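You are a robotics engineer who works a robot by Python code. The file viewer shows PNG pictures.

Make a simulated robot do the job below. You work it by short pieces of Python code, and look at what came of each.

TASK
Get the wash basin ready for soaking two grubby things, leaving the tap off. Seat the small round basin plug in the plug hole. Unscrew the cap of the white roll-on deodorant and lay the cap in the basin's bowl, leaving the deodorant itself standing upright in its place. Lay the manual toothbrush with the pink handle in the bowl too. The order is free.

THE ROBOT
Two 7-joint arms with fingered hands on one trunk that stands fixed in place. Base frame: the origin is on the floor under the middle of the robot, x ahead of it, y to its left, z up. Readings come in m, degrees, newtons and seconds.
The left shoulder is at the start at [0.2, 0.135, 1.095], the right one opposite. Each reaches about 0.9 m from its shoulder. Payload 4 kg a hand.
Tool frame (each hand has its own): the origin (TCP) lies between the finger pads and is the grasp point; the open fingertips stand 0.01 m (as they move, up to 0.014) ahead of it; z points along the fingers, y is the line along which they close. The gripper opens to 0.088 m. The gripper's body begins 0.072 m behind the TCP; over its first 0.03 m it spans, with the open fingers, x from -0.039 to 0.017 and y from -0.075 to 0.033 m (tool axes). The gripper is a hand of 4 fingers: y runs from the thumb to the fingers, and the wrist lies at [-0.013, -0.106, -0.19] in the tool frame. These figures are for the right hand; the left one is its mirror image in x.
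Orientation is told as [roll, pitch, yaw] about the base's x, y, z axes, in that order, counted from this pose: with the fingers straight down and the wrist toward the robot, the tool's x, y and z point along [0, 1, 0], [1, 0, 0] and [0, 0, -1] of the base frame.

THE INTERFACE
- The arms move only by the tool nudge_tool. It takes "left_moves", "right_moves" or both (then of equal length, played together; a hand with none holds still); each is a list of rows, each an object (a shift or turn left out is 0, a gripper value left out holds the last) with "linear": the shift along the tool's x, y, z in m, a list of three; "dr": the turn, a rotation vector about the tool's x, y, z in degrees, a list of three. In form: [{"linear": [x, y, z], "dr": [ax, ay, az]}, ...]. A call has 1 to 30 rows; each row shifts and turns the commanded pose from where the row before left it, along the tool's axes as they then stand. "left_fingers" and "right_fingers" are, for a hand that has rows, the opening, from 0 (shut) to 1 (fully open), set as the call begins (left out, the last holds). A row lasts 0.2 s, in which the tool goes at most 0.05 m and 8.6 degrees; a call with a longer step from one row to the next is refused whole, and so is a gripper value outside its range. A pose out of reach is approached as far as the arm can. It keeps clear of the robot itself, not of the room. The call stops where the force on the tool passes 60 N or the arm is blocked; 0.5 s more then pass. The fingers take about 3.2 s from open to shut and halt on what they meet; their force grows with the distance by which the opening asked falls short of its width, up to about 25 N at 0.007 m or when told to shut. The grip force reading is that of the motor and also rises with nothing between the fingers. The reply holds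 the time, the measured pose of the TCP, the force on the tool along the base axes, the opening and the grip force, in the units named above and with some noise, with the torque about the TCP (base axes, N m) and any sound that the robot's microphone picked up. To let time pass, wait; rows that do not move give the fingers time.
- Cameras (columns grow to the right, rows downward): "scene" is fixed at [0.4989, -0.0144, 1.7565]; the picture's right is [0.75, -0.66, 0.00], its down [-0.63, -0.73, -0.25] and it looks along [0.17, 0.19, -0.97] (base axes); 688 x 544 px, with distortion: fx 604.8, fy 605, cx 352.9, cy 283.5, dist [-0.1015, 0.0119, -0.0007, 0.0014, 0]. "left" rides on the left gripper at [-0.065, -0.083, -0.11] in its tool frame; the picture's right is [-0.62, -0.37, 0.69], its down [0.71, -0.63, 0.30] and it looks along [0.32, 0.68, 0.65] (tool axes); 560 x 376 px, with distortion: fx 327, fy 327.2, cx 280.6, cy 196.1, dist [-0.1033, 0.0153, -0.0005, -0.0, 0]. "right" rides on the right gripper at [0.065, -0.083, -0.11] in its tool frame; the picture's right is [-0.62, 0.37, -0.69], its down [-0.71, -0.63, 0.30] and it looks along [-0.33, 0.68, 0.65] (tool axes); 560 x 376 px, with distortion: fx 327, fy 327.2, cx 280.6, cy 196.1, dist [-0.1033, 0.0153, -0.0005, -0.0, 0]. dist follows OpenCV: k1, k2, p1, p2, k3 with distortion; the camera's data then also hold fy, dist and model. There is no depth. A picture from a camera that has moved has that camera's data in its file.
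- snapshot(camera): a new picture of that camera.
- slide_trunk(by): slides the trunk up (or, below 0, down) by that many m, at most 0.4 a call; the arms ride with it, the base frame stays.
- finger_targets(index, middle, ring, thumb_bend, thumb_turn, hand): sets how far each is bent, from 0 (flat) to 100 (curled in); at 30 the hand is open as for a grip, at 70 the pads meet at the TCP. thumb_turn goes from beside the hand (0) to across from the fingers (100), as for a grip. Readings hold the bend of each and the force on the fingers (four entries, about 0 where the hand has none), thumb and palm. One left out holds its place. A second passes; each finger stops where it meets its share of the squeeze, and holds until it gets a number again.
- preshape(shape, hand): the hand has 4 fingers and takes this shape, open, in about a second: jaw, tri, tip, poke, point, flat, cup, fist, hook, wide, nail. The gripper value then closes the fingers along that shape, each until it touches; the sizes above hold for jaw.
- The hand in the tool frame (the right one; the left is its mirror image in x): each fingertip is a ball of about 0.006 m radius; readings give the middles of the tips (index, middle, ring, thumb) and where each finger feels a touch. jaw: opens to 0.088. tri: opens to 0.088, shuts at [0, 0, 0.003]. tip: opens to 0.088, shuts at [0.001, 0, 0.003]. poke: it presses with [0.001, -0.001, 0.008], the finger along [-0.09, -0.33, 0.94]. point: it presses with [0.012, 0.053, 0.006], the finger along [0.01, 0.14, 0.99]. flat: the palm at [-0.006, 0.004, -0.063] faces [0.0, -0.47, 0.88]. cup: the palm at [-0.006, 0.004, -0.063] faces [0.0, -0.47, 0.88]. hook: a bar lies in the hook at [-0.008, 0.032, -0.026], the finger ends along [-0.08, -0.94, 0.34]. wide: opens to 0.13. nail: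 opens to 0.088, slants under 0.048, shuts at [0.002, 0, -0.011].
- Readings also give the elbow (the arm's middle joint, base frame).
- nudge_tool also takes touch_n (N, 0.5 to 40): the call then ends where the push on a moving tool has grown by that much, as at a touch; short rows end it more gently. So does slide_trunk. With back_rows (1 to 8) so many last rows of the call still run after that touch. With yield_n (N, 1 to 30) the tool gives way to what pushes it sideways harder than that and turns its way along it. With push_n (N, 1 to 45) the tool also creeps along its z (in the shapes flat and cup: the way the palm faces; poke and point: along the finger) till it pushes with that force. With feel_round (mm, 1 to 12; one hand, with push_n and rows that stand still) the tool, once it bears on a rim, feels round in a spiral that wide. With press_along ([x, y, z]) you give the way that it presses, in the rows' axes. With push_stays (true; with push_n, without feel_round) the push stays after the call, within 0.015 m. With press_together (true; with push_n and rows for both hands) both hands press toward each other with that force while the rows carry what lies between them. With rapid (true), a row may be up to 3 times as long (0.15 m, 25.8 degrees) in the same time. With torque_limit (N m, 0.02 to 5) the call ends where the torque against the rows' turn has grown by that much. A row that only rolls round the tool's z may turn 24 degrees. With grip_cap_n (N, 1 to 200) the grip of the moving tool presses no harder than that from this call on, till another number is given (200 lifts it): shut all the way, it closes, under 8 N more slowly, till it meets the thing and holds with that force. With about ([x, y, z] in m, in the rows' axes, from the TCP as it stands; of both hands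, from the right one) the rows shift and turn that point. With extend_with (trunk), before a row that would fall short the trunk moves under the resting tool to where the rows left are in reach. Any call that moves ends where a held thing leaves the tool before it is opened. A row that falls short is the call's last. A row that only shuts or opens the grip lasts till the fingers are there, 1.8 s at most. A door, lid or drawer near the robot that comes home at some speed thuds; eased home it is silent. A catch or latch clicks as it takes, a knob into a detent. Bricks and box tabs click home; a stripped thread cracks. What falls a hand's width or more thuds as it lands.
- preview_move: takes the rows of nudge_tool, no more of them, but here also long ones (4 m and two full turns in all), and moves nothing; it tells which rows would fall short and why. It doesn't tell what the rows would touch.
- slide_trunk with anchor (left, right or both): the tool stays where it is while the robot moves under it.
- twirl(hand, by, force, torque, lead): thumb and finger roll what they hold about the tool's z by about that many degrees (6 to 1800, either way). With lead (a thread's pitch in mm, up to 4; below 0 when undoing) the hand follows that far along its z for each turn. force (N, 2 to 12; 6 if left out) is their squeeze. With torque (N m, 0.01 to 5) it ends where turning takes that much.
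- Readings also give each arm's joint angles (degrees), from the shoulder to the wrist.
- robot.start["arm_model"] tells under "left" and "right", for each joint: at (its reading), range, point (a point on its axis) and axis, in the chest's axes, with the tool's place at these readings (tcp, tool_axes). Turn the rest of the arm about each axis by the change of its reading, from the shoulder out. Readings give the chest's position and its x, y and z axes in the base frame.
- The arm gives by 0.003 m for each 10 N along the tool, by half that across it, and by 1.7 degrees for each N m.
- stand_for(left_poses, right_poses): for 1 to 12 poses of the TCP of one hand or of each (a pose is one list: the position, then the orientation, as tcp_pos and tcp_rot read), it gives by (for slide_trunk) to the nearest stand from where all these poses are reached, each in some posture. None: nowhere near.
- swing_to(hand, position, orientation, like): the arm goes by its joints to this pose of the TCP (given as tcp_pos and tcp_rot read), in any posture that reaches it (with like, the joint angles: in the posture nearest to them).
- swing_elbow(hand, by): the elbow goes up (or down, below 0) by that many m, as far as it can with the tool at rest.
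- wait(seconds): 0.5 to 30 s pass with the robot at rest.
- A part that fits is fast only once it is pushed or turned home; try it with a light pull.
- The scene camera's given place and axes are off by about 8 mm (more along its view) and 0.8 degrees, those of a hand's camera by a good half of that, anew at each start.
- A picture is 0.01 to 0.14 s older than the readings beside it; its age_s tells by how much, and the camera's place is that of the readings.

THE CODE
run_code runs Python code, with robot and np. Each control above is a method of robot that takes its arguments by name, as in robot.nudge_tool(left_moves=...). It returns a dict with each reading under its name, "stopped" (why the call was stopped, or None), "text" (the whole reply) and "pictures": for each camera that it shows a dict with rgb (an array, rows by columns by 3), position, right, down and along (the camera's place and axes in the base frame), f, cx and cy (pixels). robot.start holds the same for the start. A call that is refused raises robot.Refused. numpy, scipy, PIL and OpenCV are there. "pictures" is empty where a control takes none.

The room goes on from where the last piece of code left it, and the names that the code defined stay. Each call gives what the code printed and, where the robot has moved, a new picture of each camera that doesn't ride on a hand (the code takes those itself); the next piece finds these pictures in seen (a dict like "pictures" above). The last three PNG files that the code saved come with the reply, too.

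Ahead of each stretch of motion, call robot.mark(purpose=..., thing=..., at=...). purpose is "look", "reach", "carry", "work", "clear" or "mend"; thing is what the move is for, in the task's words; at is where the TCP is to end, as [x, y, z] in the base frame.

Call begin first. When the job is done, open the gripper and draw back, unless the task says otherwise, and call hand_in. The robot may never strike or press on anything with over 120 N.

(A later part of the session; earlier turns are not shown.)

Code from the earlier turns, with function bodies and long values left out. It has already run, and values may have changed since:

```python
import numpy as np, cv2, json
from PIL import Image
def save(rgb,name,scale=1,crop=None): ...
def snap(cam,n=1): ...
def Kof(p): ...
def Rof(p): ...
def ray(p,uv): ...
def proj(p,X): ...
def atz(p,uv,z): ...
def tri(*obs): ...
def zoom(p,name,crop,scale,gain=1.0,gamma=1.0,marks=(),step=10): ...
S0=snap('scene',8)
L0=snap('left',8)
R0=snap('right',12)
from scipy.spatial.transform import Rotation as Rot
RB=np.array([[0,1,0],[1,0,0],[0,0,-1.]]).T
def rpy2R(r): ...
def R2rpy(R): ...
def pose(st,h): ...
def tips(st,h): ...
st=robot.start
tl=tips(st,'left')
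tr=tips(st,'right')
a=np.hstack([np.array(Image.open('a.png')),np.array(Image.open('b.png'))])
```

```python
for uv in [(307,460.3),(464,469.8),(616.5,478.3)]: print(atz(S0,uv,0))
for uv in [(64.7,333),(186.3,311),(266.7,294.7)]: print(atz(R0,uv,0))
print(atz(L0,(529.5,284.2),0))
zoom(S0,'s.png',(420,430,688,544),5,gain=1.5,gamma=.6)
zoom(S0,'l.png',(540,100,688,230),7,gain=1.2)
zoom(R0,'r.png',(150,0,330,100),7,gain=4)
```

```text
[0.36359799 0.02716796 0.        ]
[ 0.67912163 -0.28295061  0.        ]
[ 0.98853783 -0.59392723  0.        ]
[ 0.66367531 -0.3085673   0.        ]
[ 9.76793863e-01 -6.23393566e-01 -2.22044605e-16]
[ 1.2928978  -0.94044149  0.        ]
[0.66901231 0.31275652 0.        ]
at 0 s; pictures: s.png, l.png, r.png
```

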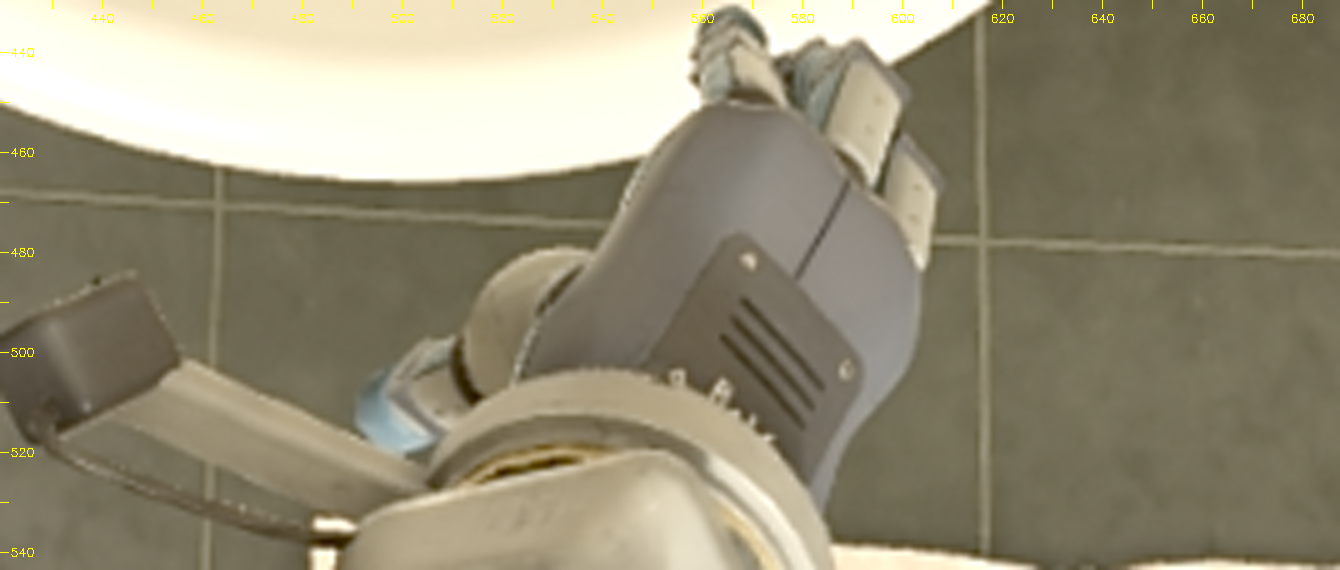

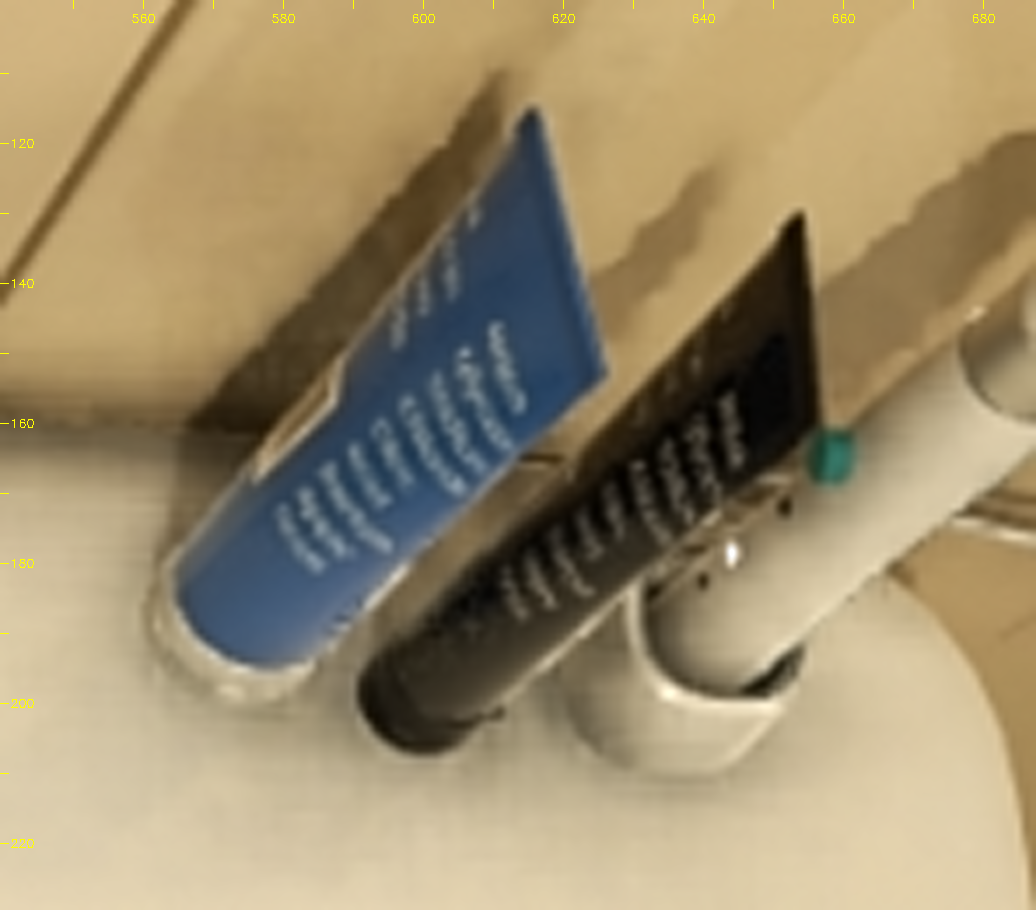

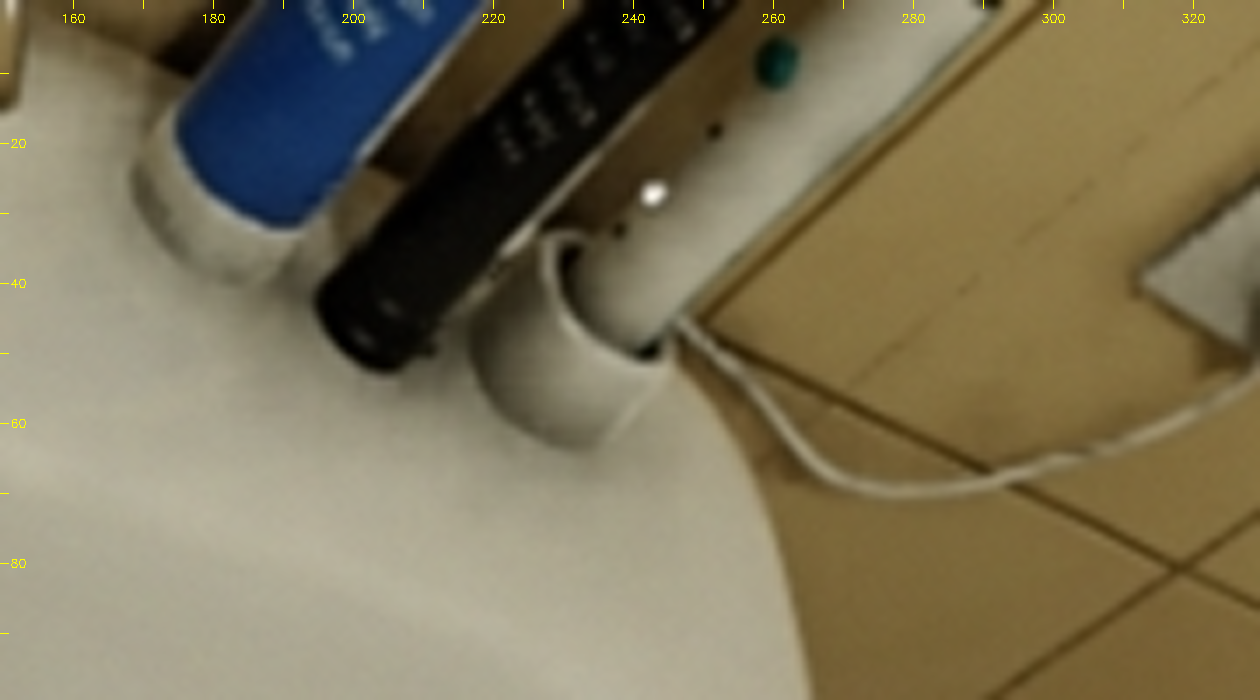

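```python
from scipy.optimize import least_squares
PICS={'S0':('scene',S0),'L0':('left',L0),'R0':('right',R0)}
OBS=[]
def ob(name,**k):
    for pic,uv in k.items(): OBS.append((name,pic,uv))
ob('drain',S0=(476,296.7),L0=(533.8,63.7),R0=(74.8,131.6))
ob('captop',S0=(384.6,168.2),L0=(406.8,76.8))
ob('knob',S0=(431.6,204.5),L0=(444,78.6))
ob('pinktop',S0=(368.7,131.5),L0=(367.5,124.7))
ob('headend',S0=(351,90),L0=(322,124))
ob('headbase',S0=(358.7,109),L0=(342,124.7))
ob('cup',S0=(381.7,144),L0=(381.5,111))
ob('t1',S0=(271,142.7),L0=(375.7,250.8))
ob('t2',S0=(234.3,141),L0=(371.2,289.9))
ob('t3',S0=(262.8,210),L0=(443,303.8))
ob('t4',S0=(289.6,211.8),L0=(445.2,277))
ob('t5',S0=(280.7,253),L0=(479.7,310.8))
ob('f1',S0=(463.2,470.6),R0=(64.5,333))
ob('f2',S0=(616.2,477.8),R0=(186.3,311))
ob('btn',S0=(658.3,164.7),R0=(260.4,8.3))
ob('led',S0=(644,178.5),R0=(242.7,27.1))
ob('dot',S0=(651.5,172),R0=(251.6,18.3))
ob('spout',S0=(506,255),R0=(125,46.5))
ob('lever',S0=(516.5,246.5),R0=(146,16.5))
FIX=[('L0',tl[0],(270.5,178.5),2),('L0',tl[1],(256,196),2),('L0',tl[2],(237.5,210),2),('L0',tl[3],(353,352),5),
('R0',tr[0],(304,184),2),('R0',tr[1],(319,203.5),2),('R0',tr[2],(340,218.5),2),
('S0',tl[0],(196.5,100),1.2),('S0',tl[3],(116.3,154.5),1.5),('S0',tr[3],(498.5,513),2)]
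ZFIX={'f1':0,'f2':0}
LOOSE={'headend','headbase','cup','spout','lever'}
CAL={c:np.zeros(6) for c in ('scene','left','right')}
def corr(p,c,cal=None):
    d=(cal or CAL)[c];q=dict(p);R=Rof(p)
    q['position']=p['position']+R@d[:3];R=R@Rot.from_rotvec(d[3:]).as_matrix()
    q['right'],q['down'],q['along']=R.T;return q
def bundle(verbose=True):
    global CAL,PT
    names=sorted({o[0] for o in OBS})
    X0=[tri(*[(PICS[p][1],uv) for n,p,uv in OBS if n==nm])[0] for nm in names]
    cams=['scene','left','right']
    def un(x): return {c:x[6*i:6*i+6] for i,c in enumerate(cams)},dict(zip(names,x[18:].reshape(-1,3)))
    def res(x):
        cal,P=un(x);r=[]
        cp={k:corr(v[1],v[0],cal) for k,v in PICS.items()}
        for n,p,uv in OBS: r+=list((proj(cp[p],P[n])-uv)/(2 if n in LOOSE else .7))
        for p,X,uv,s in FIX: r+=list((proj(cp[p],X)-uv)/s)
        for n,z in ZFIX.items(): r.append((P[n][2]-z)/.003)
        for c in cams:
            k=1 if c=='scene' else .55
            r+=list(cal[c][:3]/(np.array([.005,.005,.008])*k))+list(cal[c][3:]/np.radians(.55*k))
        return np.array(r)
    s=least_squares(res,np.r_[np.zeros(18),np.ravel(X0)],x_scale=.01,loss='soft_l1',f_scale=2)
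    CAL,PT=un(s.x)
    C=np.linalg.inv(s.jac.T@s.jac);sd=np.sqrt(np.diag(C))[18:].reshape(-1,3)
    if verbose:
        for c in cams: print(c,CAL[c][:3].round(4),np.degrees(CAL[c][3:]).round(2))
        for n,e in zip(names,sd): print(n,PT[n].round(4),e.round(4),[(p,(proj(corr(PICS[p][1],PICS[p][0]),PT[n])-uv).round(1).tolist()) for m,p,uv in OBS if m==n])
        for p,X,uv,_ in FIX: print(p,(proj(corr(PICS[p][1],PICS[p][0]),X)-uv).round(1),end='; ')
bundle()
```

```text
scene [ 0.0063 -0.0022 -0.0073] [-0.62 -0.02  0.27]
left [-0.0016  0.0026  0.0005] [-0.12 -0.2  -0.02]
right [-0.0052  0.0001  0.005 ] [ 0.14 -0.02  0.18]
btn [ 1.0859 -0.0293  0.9717] [0.005  0.0019 0.0043] [('S0', [-0.0, -0.0]), ('R0', [0.0, 0.0])]
captop [0.7687 0.2195 0.998 ] [0.0022 0.0013 0.0029] [('S0', [-0.0, 0.1]), ('L0', [-0.1, 0.0])]
cup [0.8084 0.2663 0.9487] [0.005  0.0026 0.0072] [('S0', [0.0, 0.4]), ('L0', [-0.4, 0.0])]
dot [ 1.0873 -0.0305  0.9461] [0.0051 0.0019 0.0045] [('S0', [-0.0, -0.0]), ('R0', [0.0, 0.0])]
drain [0.824 0.016 0.712] [0.0035 0.0021 0.0055] [('S0', [-0.3, 0.1]), ('L0', [0.1, 0.2]), ('R0', [0.4, -0.2])]
f1 [ 0.6662 -0.3016  0.    ] [0.0047 0.0047 0.003 ] [('S0', [0.1, -0.1]), ('R0', [-0.0, 0.2])]
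f2 [ 0.9785 -0.6141  0.    ] [0.0055 0.0057 0.003 ] [('S0', [0.0, 0.1]), ('R0', [-0.1, -0.2])]
headbase [0.8052 0.3149 0.9922] [0.0049 0.0028 0.0066] [('S0', [-0.1, -0.3]), ('L0', [0.3, -0.1])]
headend [0.8048 0.3307 1.0219] [0.0048 0.0029 0.006 ] [('S0', [0.1, 0.2]), ('L0', [-0.2, 0.0])]
knob [0.8266 0.1638 0.8715] [0.003  0.0016 0.0044] [('S0', [-0.0, 0.2]), ('L0', [-0.2, -0.0])]
led [ 1.0877 -0.0303  0.9209] [0.0052 0.002  0.0047] [('S0', [-0.0, -0.0]), ('R0', [0.0, 0.0])]
lever [0.8332 0.019  0.9835] [0.0052 0.0026 0.0062] [('S0', [1.4, 0.4]), ('R0', [-1.0, -0.3])]
pinktop [0.8063 0.2931 0.9533] [0.0027 0.0017 0.0036] [('S0', [0.0, 0.0]), ('L0', [-0.0, 0.0])]
spout [0.8386 0.0233 0.9206] [0.0058 0.0029 0.0081] [('S0', [1.2, 0.3]), ('R0', [-0.9, -0.3])]
t1 [0.7108 0.4285 0.844 ] [0.0032 0.0032 0.0072] [('S0', [-0.0, -0.2]), ('L0', [0.2, -0.0])]
t2 [0.6659 0.4708 0.8468] [0.0032 0.0043 0.0088] [('S0', [-0.0, -0.2]), ('L0', [0.2, -0.0])]
t3 [0.6673 0.4716 0.5178] [0.0047 0.0065 0.0192] [('S0', [-0.0, 0.1]), ('L0', [-0.0, -0.0])]
t4 [0.7082 0.4275 0.5229] [0.0048 0.0052 0.0165] [('S0', [0.0, -0.0]), ('L0', [0.0, 0.0])]
t5 [0.6687 0.473  0.1835] [0.0061 0.0086 0.0326] [('S0', [-0.1, 0.2]), ('L0', [-0.2, -0.1])]
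L0 [-0.4 -0.4]; L0 [-0.4 -0.5]; L0 [0.1 1.2]; L0 [0.9 0.9]; R0 [1.  2.7]; R0 [-0.2 -1.3]; R0 [-2.7 -0.4]; S0 [-0.5  0.1]; S0 [ 0.7 -0.8]; S0 [ 1.3 -0.6];
at 0 s; pictures: none, as the robot has not moved
```

```python
U=np.array([1,-1,0])/2**.5;V=np.array([1,1,0])/2**.5;Z=np.array([0,0,1.])
W=np.array([U,V,Z]).T
def b2w(X): return np.asarray(X)@W
def w2b(X): return np.asarray(X)@W.T
for n in PT: print(n,b2w(PT[n]).round(4))
Sc,Lc,Rc=corr(S0,'scene'),corr(L0,'left'),corr(R0,'right')
def circ(c,r,z=None,n=40):
    t=np.linspace(0,2*np.pi,n,endpoint=False)
    return np.c_[c[0]+r*np.cos(t),c[1]+r*np.sin(t),np.full(n,c[2] if z is None else z)]
M=np.vstack([circ(PT['captop'],.02),circ(PT['captop'],.0215,.935),circ(PT['captop'],.02,.85),circ(PT['cup'],.033),circ(PT['cup'],.029,.85),circ(PT['knob'],.0065,n=12),circ(PT['knob'],.02,.857),circ(PT['drain'],.026),circ(PT['drain'],.0185)])
zoom(Sc,'s.png',(330,75,500,320),5,marks=proj(Sc,M))
zoom(Lc,'l.png',(310,30,560,180),6,marks=proj(Lc,M))
zoom(Sc,'r.png',(200,0,688,110),3,gain=1.2)
def atv(p,uv,v):
    o,d=ray(p,uv);return b2w(o+d*(v-o@V)/(d@V))
print('mirror',atv(Sc,(238,15),.8),atv(Sc,(500,31),.8),atv(Lc,(248,20),.8),atv(Lc,(215,140),.8))
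for uv in [(288,250),(297,320),(330,385),(400,443),(500,466),(600,440),(660,380),(320,245),(345,231),(430,232),(500,236),(620,248),(660,275),(320,305),(355,385),(440,435),(500,441)]: print(uv,b2w(atz(Sc,uv,.848)).round(3))
```

```text
btn [0.7886 0.7471 0.9717]
captop [0.3883 0.6988 0.998 ]
cup [0.3833 0.76   0.9487]
dot [0.7904 0.7472 0.9461]
drain [0.5713 0.594  0.712 ]
f1 [0.6844 0.2579 0.    ]
f2 [1.1261 0.2577 0.    ]
headbase [0.3467 0.792  0.9922]
headend [0.3352 0.8029 1.0219]
knob [0.4687 0.7003 0.8715]
led [0.7905 0.7477 0.9209]
lever [0.5757 0.6026 0.9835]
pinktop [0.3629 0.7774 0.9533]
spout [0.5766 0.6095 0.9206]
t1 [0.1996 0.8056 0.844 ]
t2 [0.1379 0.8038 0.8468]
t3 [0.1384 0.8053 0.5178]
t4 [0.1985 0.8031 0.5229]
t5 [0.1384 0.8073 0.1835]
mirror [0.20471539 0.8        1.17575666] [0.50802791 0.8        1.17278063] [0.3903782  0.8        1.16912702] [0.24374023 0.8        1.17007392]
(288, 250) [0.247 0.618 0.848]
(297, 320) [0.271 0.507 0.848]
(330, 385) [0.329 0.411 0.848]
(400, 443) [0.438 0.333 0.848]
(500, 466) [0.587 0.308 0.848]
(600, 440) [0.738 0.353 0.848]
(660, 380) [0.835 0.448 0.848]
(320, 245) [0.297 0.63  0.848]
(345, 231) [0.335 0.656 0.848]
(430, 232) [0.47  0.663 0.848]
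(500, 236) [0.583 0.664 0.848]
(620, 248) [0.779 0.657 0.848]
(660, 275) [0.844 0.616 0.848]
(320, 305) [0.304 0.533 0.848]
(355, 385) [0.366 0.414 0.848]
(440, 435) [0.497 0.348 0.848]
(500, 441) [0.586 0.344 0.848]
at 0 s; pictures: s.png, l.png, r.png
```

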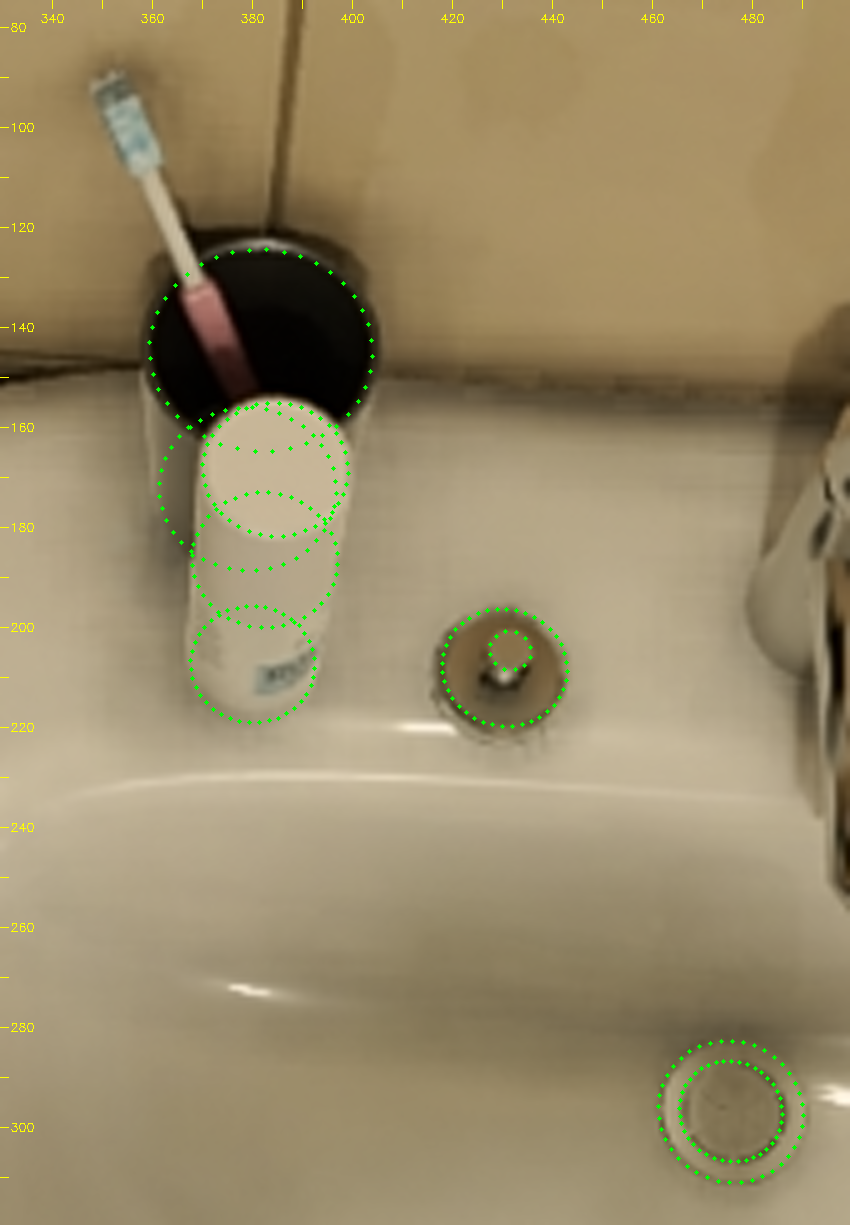

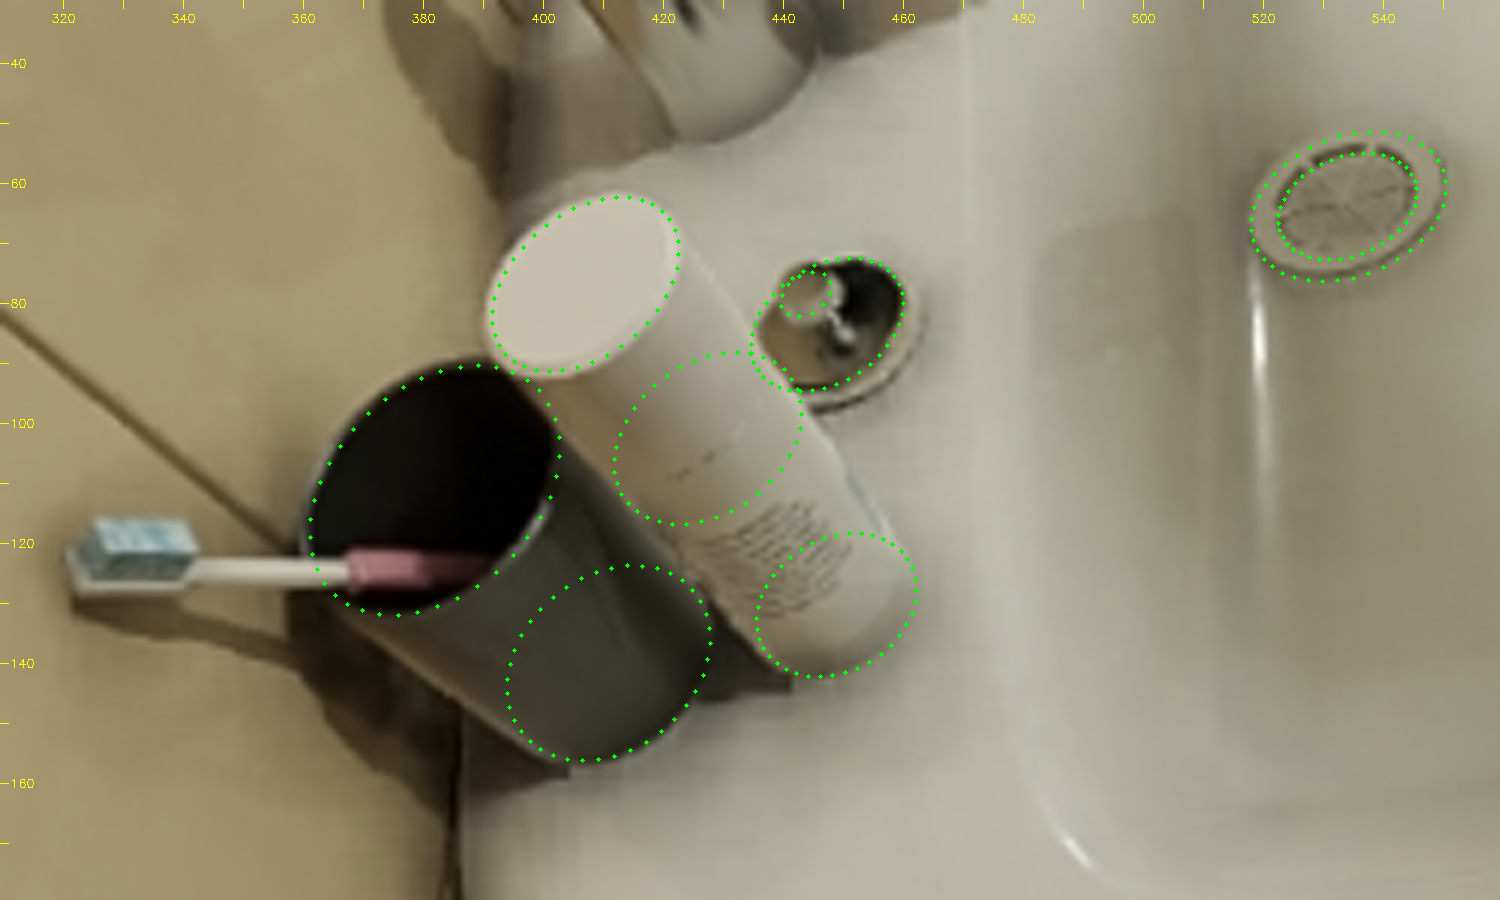

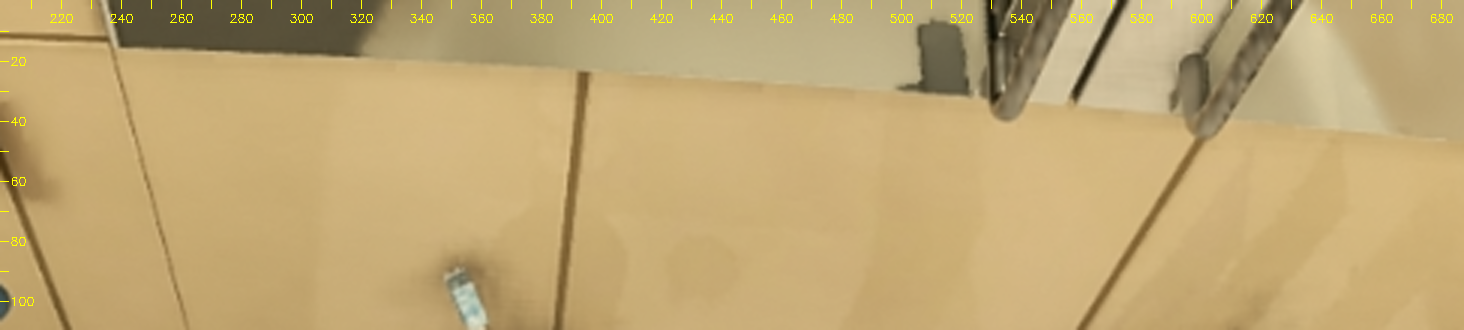

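```python
from scipy.interpolate import CubicSpline, PchipInterpolator
from scipy.spatial.transform import RotationSpline
ST=dict(robot.start)
def upd(r,hands=('left','right'),show=True):
    global ST
    ST={**ST,**r}
    if show:
        print('t',r.get('clock'),'stopped:',r.get('stopped'))
        for l in r['text'].split('\n'):
            if l.startswith(('clock','chest axes','trunk')): continue
            if l.startswith(('left_','right_')) and not l.startswith(tuple(hands)): continue
            print('  ',l)
    return r
def path(p0,R0_,wps,vmax=.035,wmax=7.,n=None,ease=True):
    P=np.array([p0]+[w[0] for w in wps],float);Rs=Rot.from_matrix([R0_]+[w[1] for w in wps])
    d=np.maximum(np.linalg.norm(np.diff(P,axis=0),axis=1)/vmax,np.degrees((Rs[:-1].inv()*Rs[1:]).magnitude())/wmax)+1e-6
    s=np.r_[0,np.cumsum(d)]
    if len(P)>2:
        f=PchipInterpolator(s,b2w(P));fp=lambda t:w2b(f(t))
    else: fp=lambda t:P[0]+np.outer(t/s[-1],P[1]-P[0])
    q=Rs.as_quat()
    for i in range(1,len(q)):
        if q[i]@q[i-1]<0:q[i]*=-1
    fq=PchipInterpolator(s,q)
    tt=np.linspace(0,s[-1],400);PP=fp(tt);RR=Rot.from_quat(fq(tt))
    c=np.r_[0,np.cumsum(np.maximum(np.linalg.norm(np.diff(PP,axis=0),axis=1)/vmax,np.degrees((RR[:-1].inv()*RR[1:]).magnitude())/wmax)+1e-9)]
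    if n is None: n=int(np.ceil(c[-1]+(2 if ease else 0)))
    w=np.ones(n)
    if ease: w=np.minimum(1,np.minimum(np.arange(1,n+1),np.arange(n,0,-1))/3)
    t=np.interp(np.cumsum(w)/w.sum()*c[-1],c,tt)
    return list(zip(fp(t),Rot.from_quat(fq(t)).as_matrix()))
def rows(p0,R0_,poses):
    out=[];p,R=p0,R0_
    for q,Q in poses:
        out.append({'linear':(R.T@(q-p)).round(6).tolist(),'dr':Rot.from_matrix(R.T@Q).as_rotvec(degrees=True).round(4).tolist()});p,R=q,Q
    return out
def plan(h,wps,start=None,**k):
    p0,R0_=start or pose(ST,h);ps=path(p0,R0_,wps,**k);return ps,rows(p0,R0_,ps)
def seg(a,b,r,n,nm): return [(nm,np.array(a)+(np.array(b)-np.array(a))*t,r) for t in np.linspace(0,1,n)]
def handmodel(h,width=.03,shape='jaw'):
    S=[];y=width/2+.006
    for i,(xb,xt) in enumerate([(.012,.005),(-.009,-.009),(-.031,-.023)]):
        S+=seg((xb,.02,-.066),(xb,-.05,-.115),.012,7,'palm')+seg((xb,.015,-.08),(xb,-.035,-.135),.011,5,'back')
        if (shape=='tri' and i==2) or (shape=='tip' and i>0):
            S+=seg((xb,.02,-.066),(xb,.018,-.025),.008,4,'curl')+seg((xb,.018,-.025),(xb,-.015,-.03),.008,4,'curl')
        else:
            k=(.5*(xb+xt),.026+.3*width,-.03)
            S+=seg((xb,.022,-.066),k,.008,4,'fing')+seg(k,(xt,y,.004),.0065,5,'fing')
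    S+=seg((0,-.04,-.08),(0,-.03-.2*width,-.045),.014,4,'thumb')+seg((0,-.03-.2*width,-.045),(0,-y,.004),.0075,6,'thumb')
    a=np.array([0,.6,.8]);b=np.array([0,.8,-.6])
    for t in np.linspace(0,2*np.pi,12,endpoint=False): S.append(('flange',np.array([-.013,-.064,-.134])+.033*(np.cos(t)*b+np.sin(t)*np.array([1,0,0])),.012))
    S+=[('wrist',np.array([-.013,-.106,-.19]),.055),('cam',np.array([.069,-.091,-.118]),.025)]
    m=np.array([1,1,1]) if h=='right' else np.array([-1,1,1])
    return [s[0] for s in S],np.array([s[1]*m for s in S]),np.array([s[2] for s in S])
def dcyl(X,c,r,z0,z1):
    a=np.hypot(X[:,0]-c[0],X[:,1]-c[1])-r;b=np.maximum(z0-X[:,2],X[:,2]-z1)
    return np.minimum(np.maximum(a,b),0)+np.hypot(np.maximum(a,0),np.maximum(b,0))
def dcap(X,a,b,r):
    a=np.array(a);b=np.array(b);t=np.clip((X-a)@(b-a)/((b-a)@(b-a)),0,1);return np.linalg.norm(X-a-np.outer(t,b-a),axis=1)-r
from scipy.spatial import cKDTree
rim=np.array([(.571,.664),(.47,.663),(.335,.656),(.297,.63),(.304,.533),(.366,.414),(.497,.348),(.571,.343)]);rim=np.vstack([rim,np.c_[1.142-rim[-2::-1,0],rim[-2::-1,1]]])
rim=np.vstack([np.linspace(rim[i],rim[i+1],20) for i in range(len(rim)-1)])
c0=np.array([.571,.594]);B=[]
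for s in np.r_[np.linspace(0,.9,40),np.linspace(.9,1,15)]: B.append(np.c_[c0+(rim-c0)*s,np.full(len(rim),.712+.136*s**3)])
nr=(rim-[.571,.52]);nr/=np.linalg.norm(nr,axis=1)[:,None]
for e in np.linspace(0,.045,6): B.append(np.c_[rim+nr*e,np.full(len(rim),.85)])
B.append(np.array([(u,v,.85) for u in np.arange(.26,.89,.005) for v in np.arange(.67,.805,.005)]))
BT=cKDTree(np.vstack(B))
OB={'wall':lambda X:.805-X[:,1],'deo':lambda X:dcyl(X,(.388,.699),.022,.85,.998),'cup':lambda X:dcyl(X,(.383,.76),.034,.85,.95),
'brush':lambda X:dcap(X,(.363,.777,.953),(.335,.8,1.022),.006),
'tap':lambda X:np.minimum.reduce([dcyl(X,(.574,.733),.027,.85,.99),dcap(X,(.574,.73,.91),(.574,.617,.92),.018),dcap(X,(.574,.73,.975),(.574,.61,.987),.015)]),
'basin':lambda X:BT.query(X)[0]}
def clear(h,poses,width=.03,shape='jaw'):
    nm,C,r=handmodel(h,width,shape);best={}
    for i,(p,R) in enumerate(poses):
        X=b2w(p+C@R.T)
        for k,f in OB.items():
            d=f(X)-r;j=d.argmin()
            if k not in best or d[j]<best[k][0]: best[k]=(round(float(d[j]),3),nm[j],i)
    return best
Ry=lambda y:rpy2R([0,0,y])
ps,rw=plan('right',[(w2b([.478,.58,1.04]),Ry(38)),(w2b([.469,.695,.945]),Ry(45))])
print(len(rw),clear('right',ps,.05,'tri'))
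print(robot.preview_move(right_moves=rw)['text'])
for y in (35,45,55): print('pick',y,clear('right',[(w2b([.469,.70,.87]),Ry(y))],.03,'tri'))
for y in (-20,0,20,45): print('drain',y,clear('right',[(w2b([.571,.594,.735]),Ry(y))],.025,'tri'))
```

```text
15 {'wall': (0.061, 'fing', 14), 'deo': (0.039, 'palm', 14), 'cup': (0.045, 'fing', 14), 'brush': (0.094, 'fing', 14), 'tap': (0.041, 'palm', 14), 'basin': (0.084, 'thumb', 14)}
every row is in reach
right fingertips at the last pose, as now bent (base frame): [[0.854, 0.198, 0.944], [0.864, 0.188, 0.943], [0.874, 0.179, 0.946], [0.787, 0.124, 0.945]]
pick 35 {'wall': (0.061, 'fing', 0), 'deo': (0.03, 'cam', 0), 'cup': (0.041, 'palm', 0), 'brush': (0.095, 'palm', 0), 'tap': (0.034, 'palm', 0), 'basin': (0.009, 'thumb', 0)}
pick 45 {'wall': (0.062, 'fing', 0), 'deo': (0.035, 'palm', 0), 'cup': (0.038, 'palm', 0), 'brush': (0.093, 'palm', 0), 'tap': (0.035, 'flange', 0), 'basin': (0.009, 'thumb', 0)}
pick 55 {'wall': (0.061, 'fing', 0), 'deo': (0.034, 'palm', 0), 'cup': (0.034, 'fing', 0), 'brush': (0.092, 'palm', 0), 'tap': (0.024, 'flange', 0), 'basin': (0.009, 'thumb', 0)}
drain -20 {'wall': (0.162, 'cam', 0), 'deo': (0.061, 'cam', 0), 'cup': (0.102, 'cam', 0), 'brush': (0.18, 'cam', 0), 'tap': (0.035, 'flange', 0), 'basin': (0.011, 'fing', 0)}
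drain 0 {'wall': (0.173, 'fing', 0), 'deo': (0.092, 'cam', 0), 'cup': (0.137, 'cam', 0), 'brush': (0.211, 'cam', 0), 'tap': (0.039, 'flange', 0), 'basin': (0.009, 'fing', 0)}
drain 20 {'wall': (0.169, 'fing', 0), 'deo': (0.131, 'cam', 0), 'cup': (0.177, 'cam', 0), 'brush': (0.247, 'cam', 0), 'tap': (0.04, 'flange', 0), 'basin': (0.007, 'fing', 0)}
drain 45 {'wall': (0.17, 'fing', 0), 'deo': (0.164, 'back', 0), 'cup': (0.189, 'palm', 0), 'brush': (0.276, 'back', 0), 'tap': (0.039, 'flange', 0), 'basin': (0.007, 'fing', 0)}
at 0 s; pictures: scene
```

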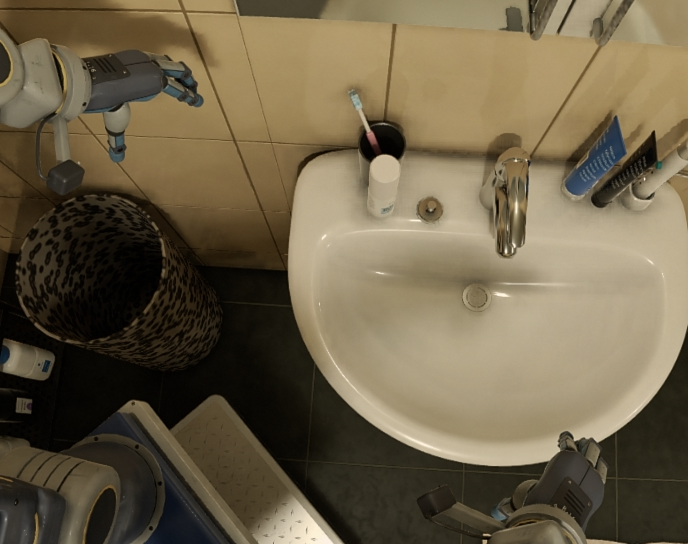

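```python
def Rw(y,z):
    z=w2b(np.array(z,float));z/=np.linalg.norm(z);y=w2b(np.array(y,float));y-=z*(y@z);y/=np.linalg.norm(y);return np.array([np.cross(y,z),y,z]).T
def Rhold(psi,tilt=0):
    a=np.radians(psi);t=np.radians(tilt);z=np.array([np.cos(a)*np.cos(t),np.sin(a)*np.cos(t),-np.sin(t)]);y=np.array([np.sin(a),-np.cos(a),0]);return np.array([np.cross(y,z),y,z]).T
def pl(p,R): return list(map(float,p))+list(map(float,R2rpy(R)))
AM=robot.start['arm_model']
def fk(h,q,chest=None):
    m=AM[h];R=np.eye(3);t=np.zeros(3);pts=[]
    for i in range(7):
        p=np.array(m['point'][i]);a=np.array(m['axis'][i]);pts.append(R@p+t)
        Q=Rot.from_rotvec(a/np.linalg.norm(a)*np.radians(q[i]-m['at'][i])).as_matrix()
        t=t+R@(p-Q@p);R=R@Q
    c=np.array(ST['chest position'] if chest is None else chest)
    return c+R@np.array(m['tcp'])+t,R@np.array(m['tool_axes']).T,c+np.array(pts)
def ik(h,p,R,q0):
    lo,hi=np.array(AM[h]['range']).T;q0=np.clip(q0,lo+1,hi-1)
    def f(q):
        a,b,_=fk(h,q);return np.r_[(a-p)*1000,Rot.from_matrix(b.T@R).as_rotvec(degrees=True)*3,(q-q0)*.02]
    s=least_squares(f,q0,bounds=(lo,hi));return s.x,np.linalg.norm(s.fun[:6])
phi=np.radians(42);Rbr=Rw([-.927,0,-.376],[.376*np.cos(phi),np.sin(phi),-.927*np.cos(phi)])
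KR=[(w2b([.469,.70,.87]),Ry(45)),(w2b([.571,.594,.735]),Ry(15)),(w2b([.388,.699,.915]),Rhold(58))]
KL=[(w2b([.388,.699,.98]),Ry(y)) for y in (-45,0,45,90)]+[(w2b([.5,.52,.77]),Ry(0)),(w2b([.354,.785,.975]),Rbr)]
print(robot.stand_for(left_poses=[pl(*k) for k in KL],right_poses=[pl(*k) for k in KR]))
for h,K in (('right',KR),('left',KL)):
    q=np.array(ST[h+'_joint angles'])
    for k in K:
        q,e=ik(h,*k,q);print(h,q.round(0),round(e,1),'elbow',fk(h,q)[2][3].round(3),'wrist',fk(h,q)[2][5].round(3),clear(h,[k],.04,'tri'))
```

```text
{'stopped': None, 'text': 'by: 0.0', 'by': 0.0, 'pictures': {}}
right [-12.  62.  18.  70.   6.  16. -35.] 0.0 elbow [ 0.526 -0.057  1.233] wrist [0.761 0.08  1.06 ] {'wall': (0.059, 'fing', 0), 'deo': (0.035, 'palm', 0), 'cup': (0.038, 'palm', 0), 'brush': (0.093, 'palm', 0), 'tap': (0.035, 'flange', 0), 'basin': (0.009, 'thumb', 0)}
right [ -7.  70.   8.  82.  18.  -9. -26.] 0.0 elbow [ 0.548 -0.087  1.186] wrist [ 0.725 -0.023  0.925] {'wall': (0.166, 'fing', 0), 'deo': (0.121, 'cam', 0), 'cup': (0.167, 'cam', 0), 'brush': (0.238, 'cam', 0), 'tap': (0.04, 'flange', 0), 'basin': (0.003, 'fing', 0)}
right [  7.  88.  56. 101. -15. -76.  35.] 0.0 elbow [ 0.562 -0.15   1.085] wrist [0.578 0.115 0.902] {'wall': (0.09, 'fing', 0), 'deo': (-0.003, 'thumb', 0), 'cup': (0.019, 'fing', 0), 'brush': (0.075, 'thumb', 0), 'tap': (0.116, 'fing', 0), 'basin': (-0.003, 'wrist', 0)}
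left [ 29.  41.  16.  90.  37.  39. -91.] 0.0 elbow [0.436 0.255 1.343] wrist [0.703 0.304 1.17 ] {'wall': (0.038, 'wrist', 0), 'deo': (-0.003, 'thumb', 0), 'cup': (0.031, 'fing', 0), 'brush': (0.053, 'curl', 0), 'tap': (0.117, 'fing', 0), 'basin': (0.119, 'thumb', 0)}
left [ 10.  33.  -2. 104.  51.  11. -60.] 0.0 elbow [0.423 0.177 1.377] wrist [0.663 0.233 1.17 ] {'wall': (0.058, 'palm', 0), 'deo': (-0.003, 'thumb', 0), 'cup': (0.02, 'fing', 0), 'brush': (0.05, 'curl', 0), 'tap': (0.12, 'fing', 0), 'basin': (0.119, 'thumb', 0)}
left [ 14.  35.  16. 101. 110. -35. -82.] 0.0 elbow [0.433 0.182 1.369] wrist [0.685 0.154 1.17 ] {'wall': (0.06, 'fing', 0), 'deo': (-0.003, 'thumb', 0), 'cup': (0.02, 'fing', 0), 'brush': (0.047, 'fing', 0), 'tap': (0.121, 'cam', 0), 'basin': (0.119, 'thumb', 0)}
left [  6.  45.  12.  82. 129. -67. -60.] 0.0 elbow [0.478 0.154 1.327] wrist [0.756 0.114 1.17 ] {'wall': (0.065, 'fing', 0), 'deo': (-0.003, 'thumb', 0), 'cup': (0.02, 'fing', 0), 'brush': (0.049, 'fing', 0), 'tap': (0.098, 'cam', 0), 'basin': (0.119, 'thumb', 0)}
left [ 14.  65.  36. 110.  43. -42. -54.] 0.0 elbow [0.534 0.198 1.22 ] wrist [0.615 0.027 0.96 ] {'wall': (0.237, 'palm', 0), 'deo': (0.144, 'palm', 0), 'cup': (0.186, 'palm', 0), 'brush': (0.258, 'flange', 0), 'tap': (0.098, 'back', 0), 'basin': (0.028, 'thumb', 0)}
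left [ 30.  53.  43.  87.  99. -71.  19.] 0.0 elbow [0.476 0.266 1.291] wrist [0.743 0.174 1.138] {'wall': (0.007, 'fing', 0), 'deo': (0.017, 'palm', 0), 'cup': (0.013, 'curl', 0), 'brush': (0.013, 'thumb', 0), 'tap': (0.153, 'flange', 0), 'basin': (0.1, 'fing', 0)}
at 0 s; pictures: scene
```

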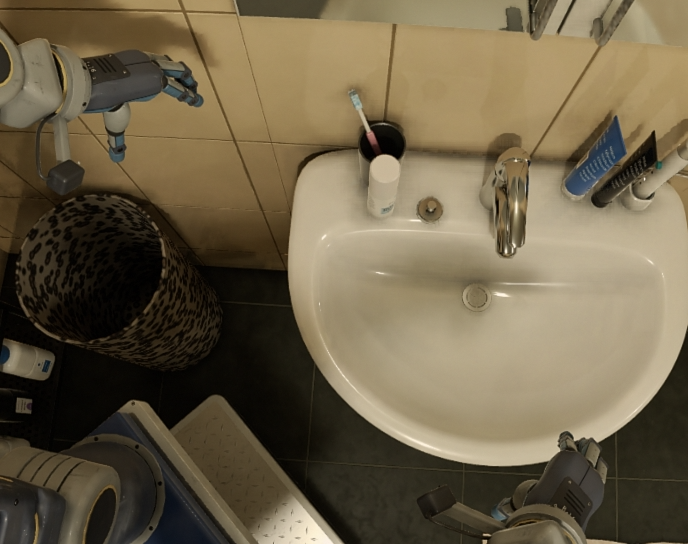

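```python
def go(h,wps,fingers=None,vmax=.035,wmax=7.,n=None,ease=True,hold=0,start=None,show=True,**k):
    ps,rw=plan(h,wps,start=start,vmax=vmax,wmax=wmax,n=n,ease=ease)
    rw+=[{'linear':[0,0,0]}]*hold
    a={h+'_moves':rw,**k}
    if fingers is not None: a[h+'_fingers']=float(fingers)
    r=upd(robot.nudge_tool(**a),(h,),show);print('uvz',b2w(pose(ST,h)[0]).round(4));return r
def mark(p,t,at): robot.mark(purpose=p,thing=t,at=[round(float(x),4) for x in at])
tgt=w2b([.469,.695,.94])
mark('reach','small round basin plug',w2b([.469,.70,.87]))
upd(robot.preshape(shape='tri',hand='right'),('right',))
go('right',[(w2b([.478,.58,1.04]),Ry(38)),(tgt,Ry(45))],fingers=.34)
R1=snap('right',10);S1=snap('scene',4);L1=snap('left',6);ST1=dict(ST)
zoom(R1,'r.png',(0,0,560,376),2.5,gain=3,step=20,marks=proj(corr(R1,'right'),np.vstack([tips(ST,'right'),PT['knob'],PT['drain']])))
zoom(L1,'l.png',(280,0,560,200),5,marks=proj(corr(L1,'left'),tips(ST,'right')))
```

```text
t 0.9 stopped: None
   right_tcp_pos: [0.6108, -0.1704, 1.1461]
   right_tcp_rot: [0.1, 0.0, 0.0]
   right_contact_force: [-0.1, 0.6, 1.0]
   right_ft_torque: [0.0, -0.02, 0.0]
   right_width: 0.0863
   right_grip_force: 0.0
   right_shape: tri
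   right_bend: [31.0, 30.0, 93.0, 30.0, 97.0]
   right_finger forces: [0.0, 0.0, 0.0, 0.0, 0.0, 0.0]
   right_fingertips: [[0.0074, 0.0491, 0.0025], [-0.007, 0.0501, 0.003], [-0.0208, -0.0067, -0.0431], [-0.0008, -0.0508, 0.0008]]
   right_joint angles: [9.7, -4.4, 0.8, 122.7, 12.5, 25.6, -18.4]
   right_elbow: [0.2098, -0.1342, 1.4567]
   chest position: [0.2014, 0.0001, 1.0947]
t 5.1 stopped: None
   right_tcp_pos: [0.8225, 0.1576, 0.9438]
   right_tcp_rot: [0.0, 0.0, 44.8]
   right_contact_force: [0.0, 0.0, 0.4]
   right_ft_torque: [0.0, 0.01, 0.0]
   right_width: 0.0312
   right_grip_force: 0.0
   right_shape: tri
   right_bend: [57.0, 56.0, 95.0, 56.0, 100.0]
   right_finger forces: [0.1, 0.0, 0.0, 0.0, 0.1, 0.0]
   right_fingertips: [[0.0068, 0.02, 0.0026], [-0.0069, 0.0215, 0.0026], [-0.0206, -0.007, -0.046], [-0.0002, -0.0207, 0.0011]]
   right_joint angles: [-13.5, 53.2, 12.9, 71.9, 14.3, 22.6, -38.3]
   right_elbow: [0.4979, -0.0534, 1.2844]
   right joints allow a turn about the tool's z of: [100.0, -50.0]
   chest position: [0.2018, 0.0003, 1.0947]
uvz [0.4702 0.693  0.9438]
at 5 s; pictures: scene, r.png, l.png
```

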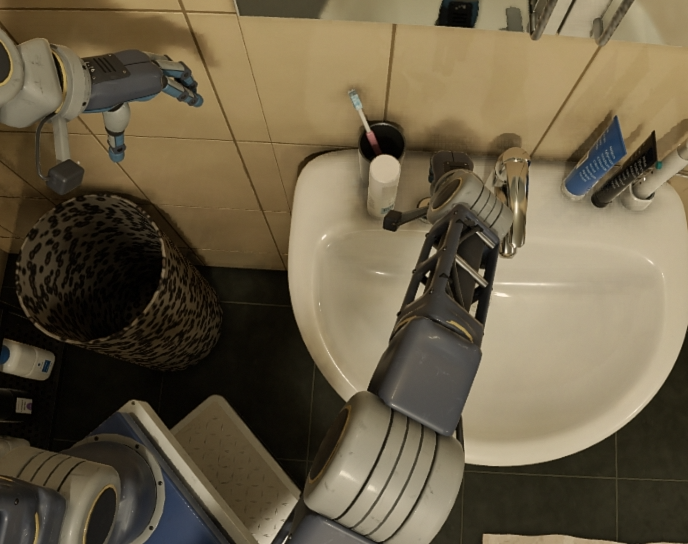

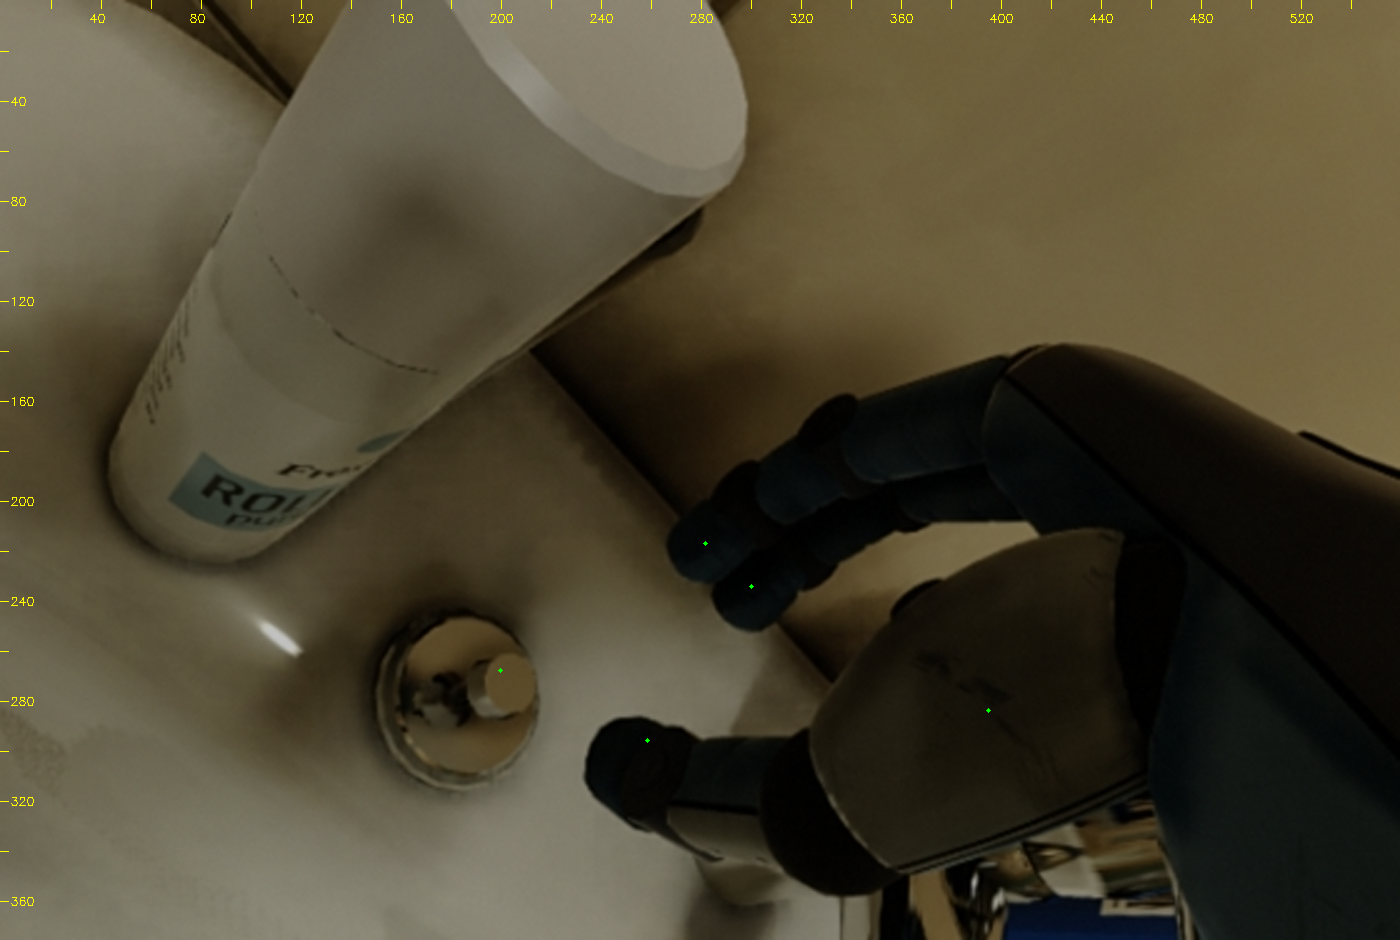

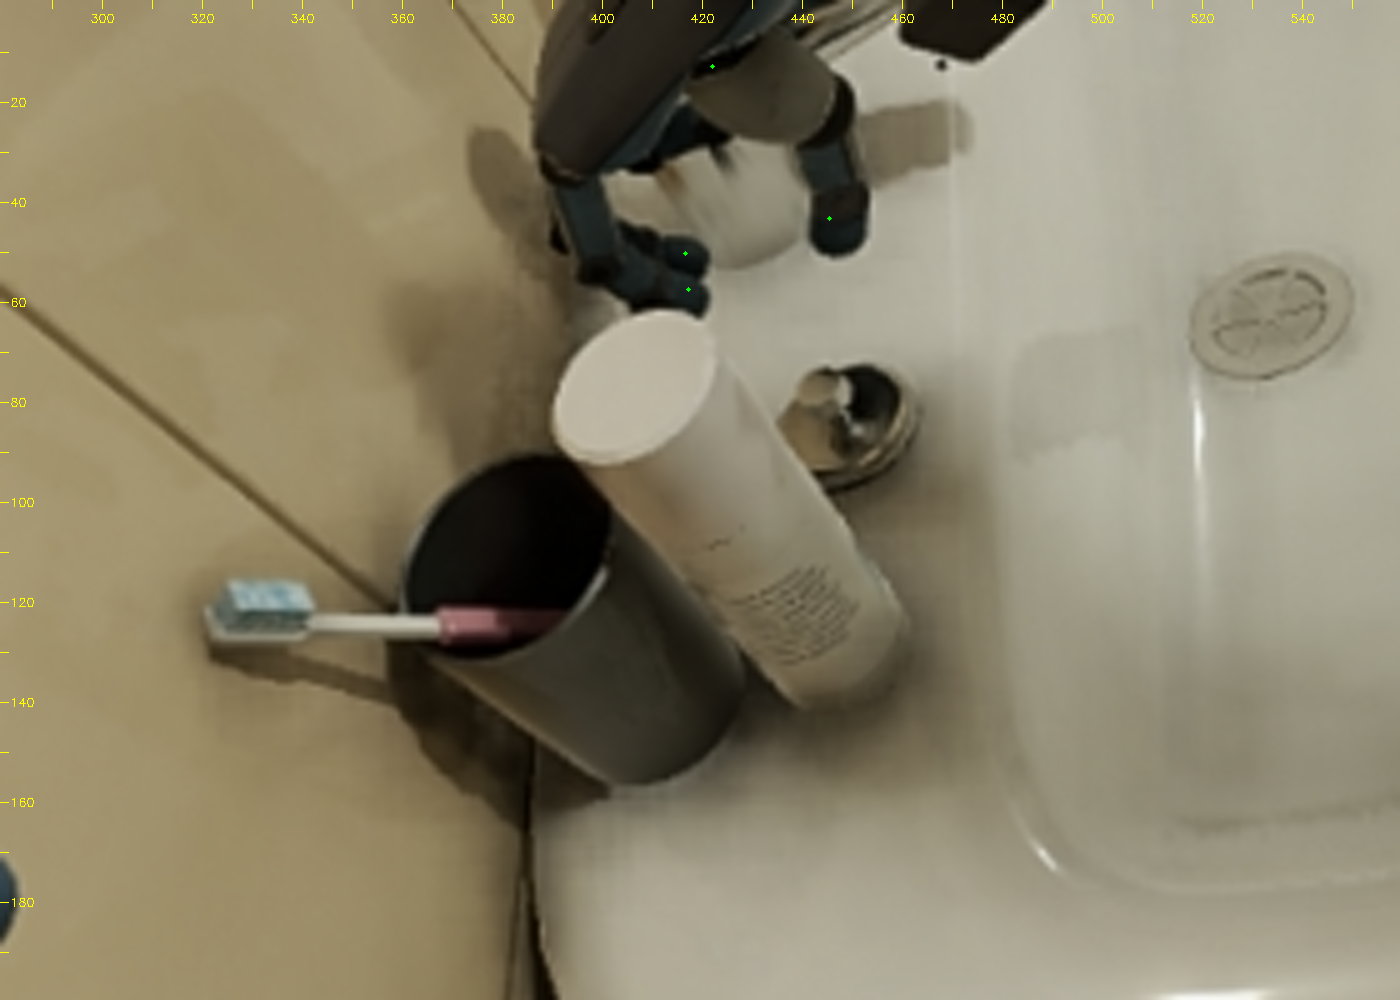

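```python
print(robot.snapshot(camera='right')['text'])
MOUNT={}
for h,p in (('left',L0),('right',R0)):
    P,R=pose(robot.start,h);MOUNT[h]=(R.T@(p['position']-P),R.T@Rof(p));print(h,MOUNT[h][0].round(4),MOUNT[h][1].T.round(4))
def campose(h,p):
    R=Rof(p)@MOUNT[h][1].T;return p['position']-R@MOUNT[h][0],R
P,R=campose('right',R1);print(b2w(P),R2rpy(R))
for i in range(4):
    P,R=campose('right',snap('right'));print(b2w(P).round(4),R2rpy(R).round(2))
zoom(R1,'r.png',(135,190,335,345),7,gain=5,gamma=.7)
```

```text
taken
left [-0.0648 -0.0835 -0.1096] [[-0.6208 -0.3663  0.6932]
 [ 0.7127 -0.632   0.3043]
 [ 0.3266  0.683   0.6534]]
right [ 0.0655 -0.0824 -0.1103] [[-0.6196  0.3683 -0.6931]
 [-0.7133 -0.6327  0.3015]
 [-0.3275  0.6812  0.6547]]
[0.47179448 0.69293576 0.94319391] [ 0.22313972 -0.0930687  45.04621595]
[0.4718 0.6929 0.9432] [ 0.22 -0.09 45.05]
[0.4718 0.6929 0.9432] [ 0.22 -0.09 45.05]
[0.4718 0.6929 0.9432] [ 0.22 -0.09 45.05]
[0.4718 0.6929 0.9432] [ 0.22 -0.09 45.05]
at 5 s; pictures: r.png
```

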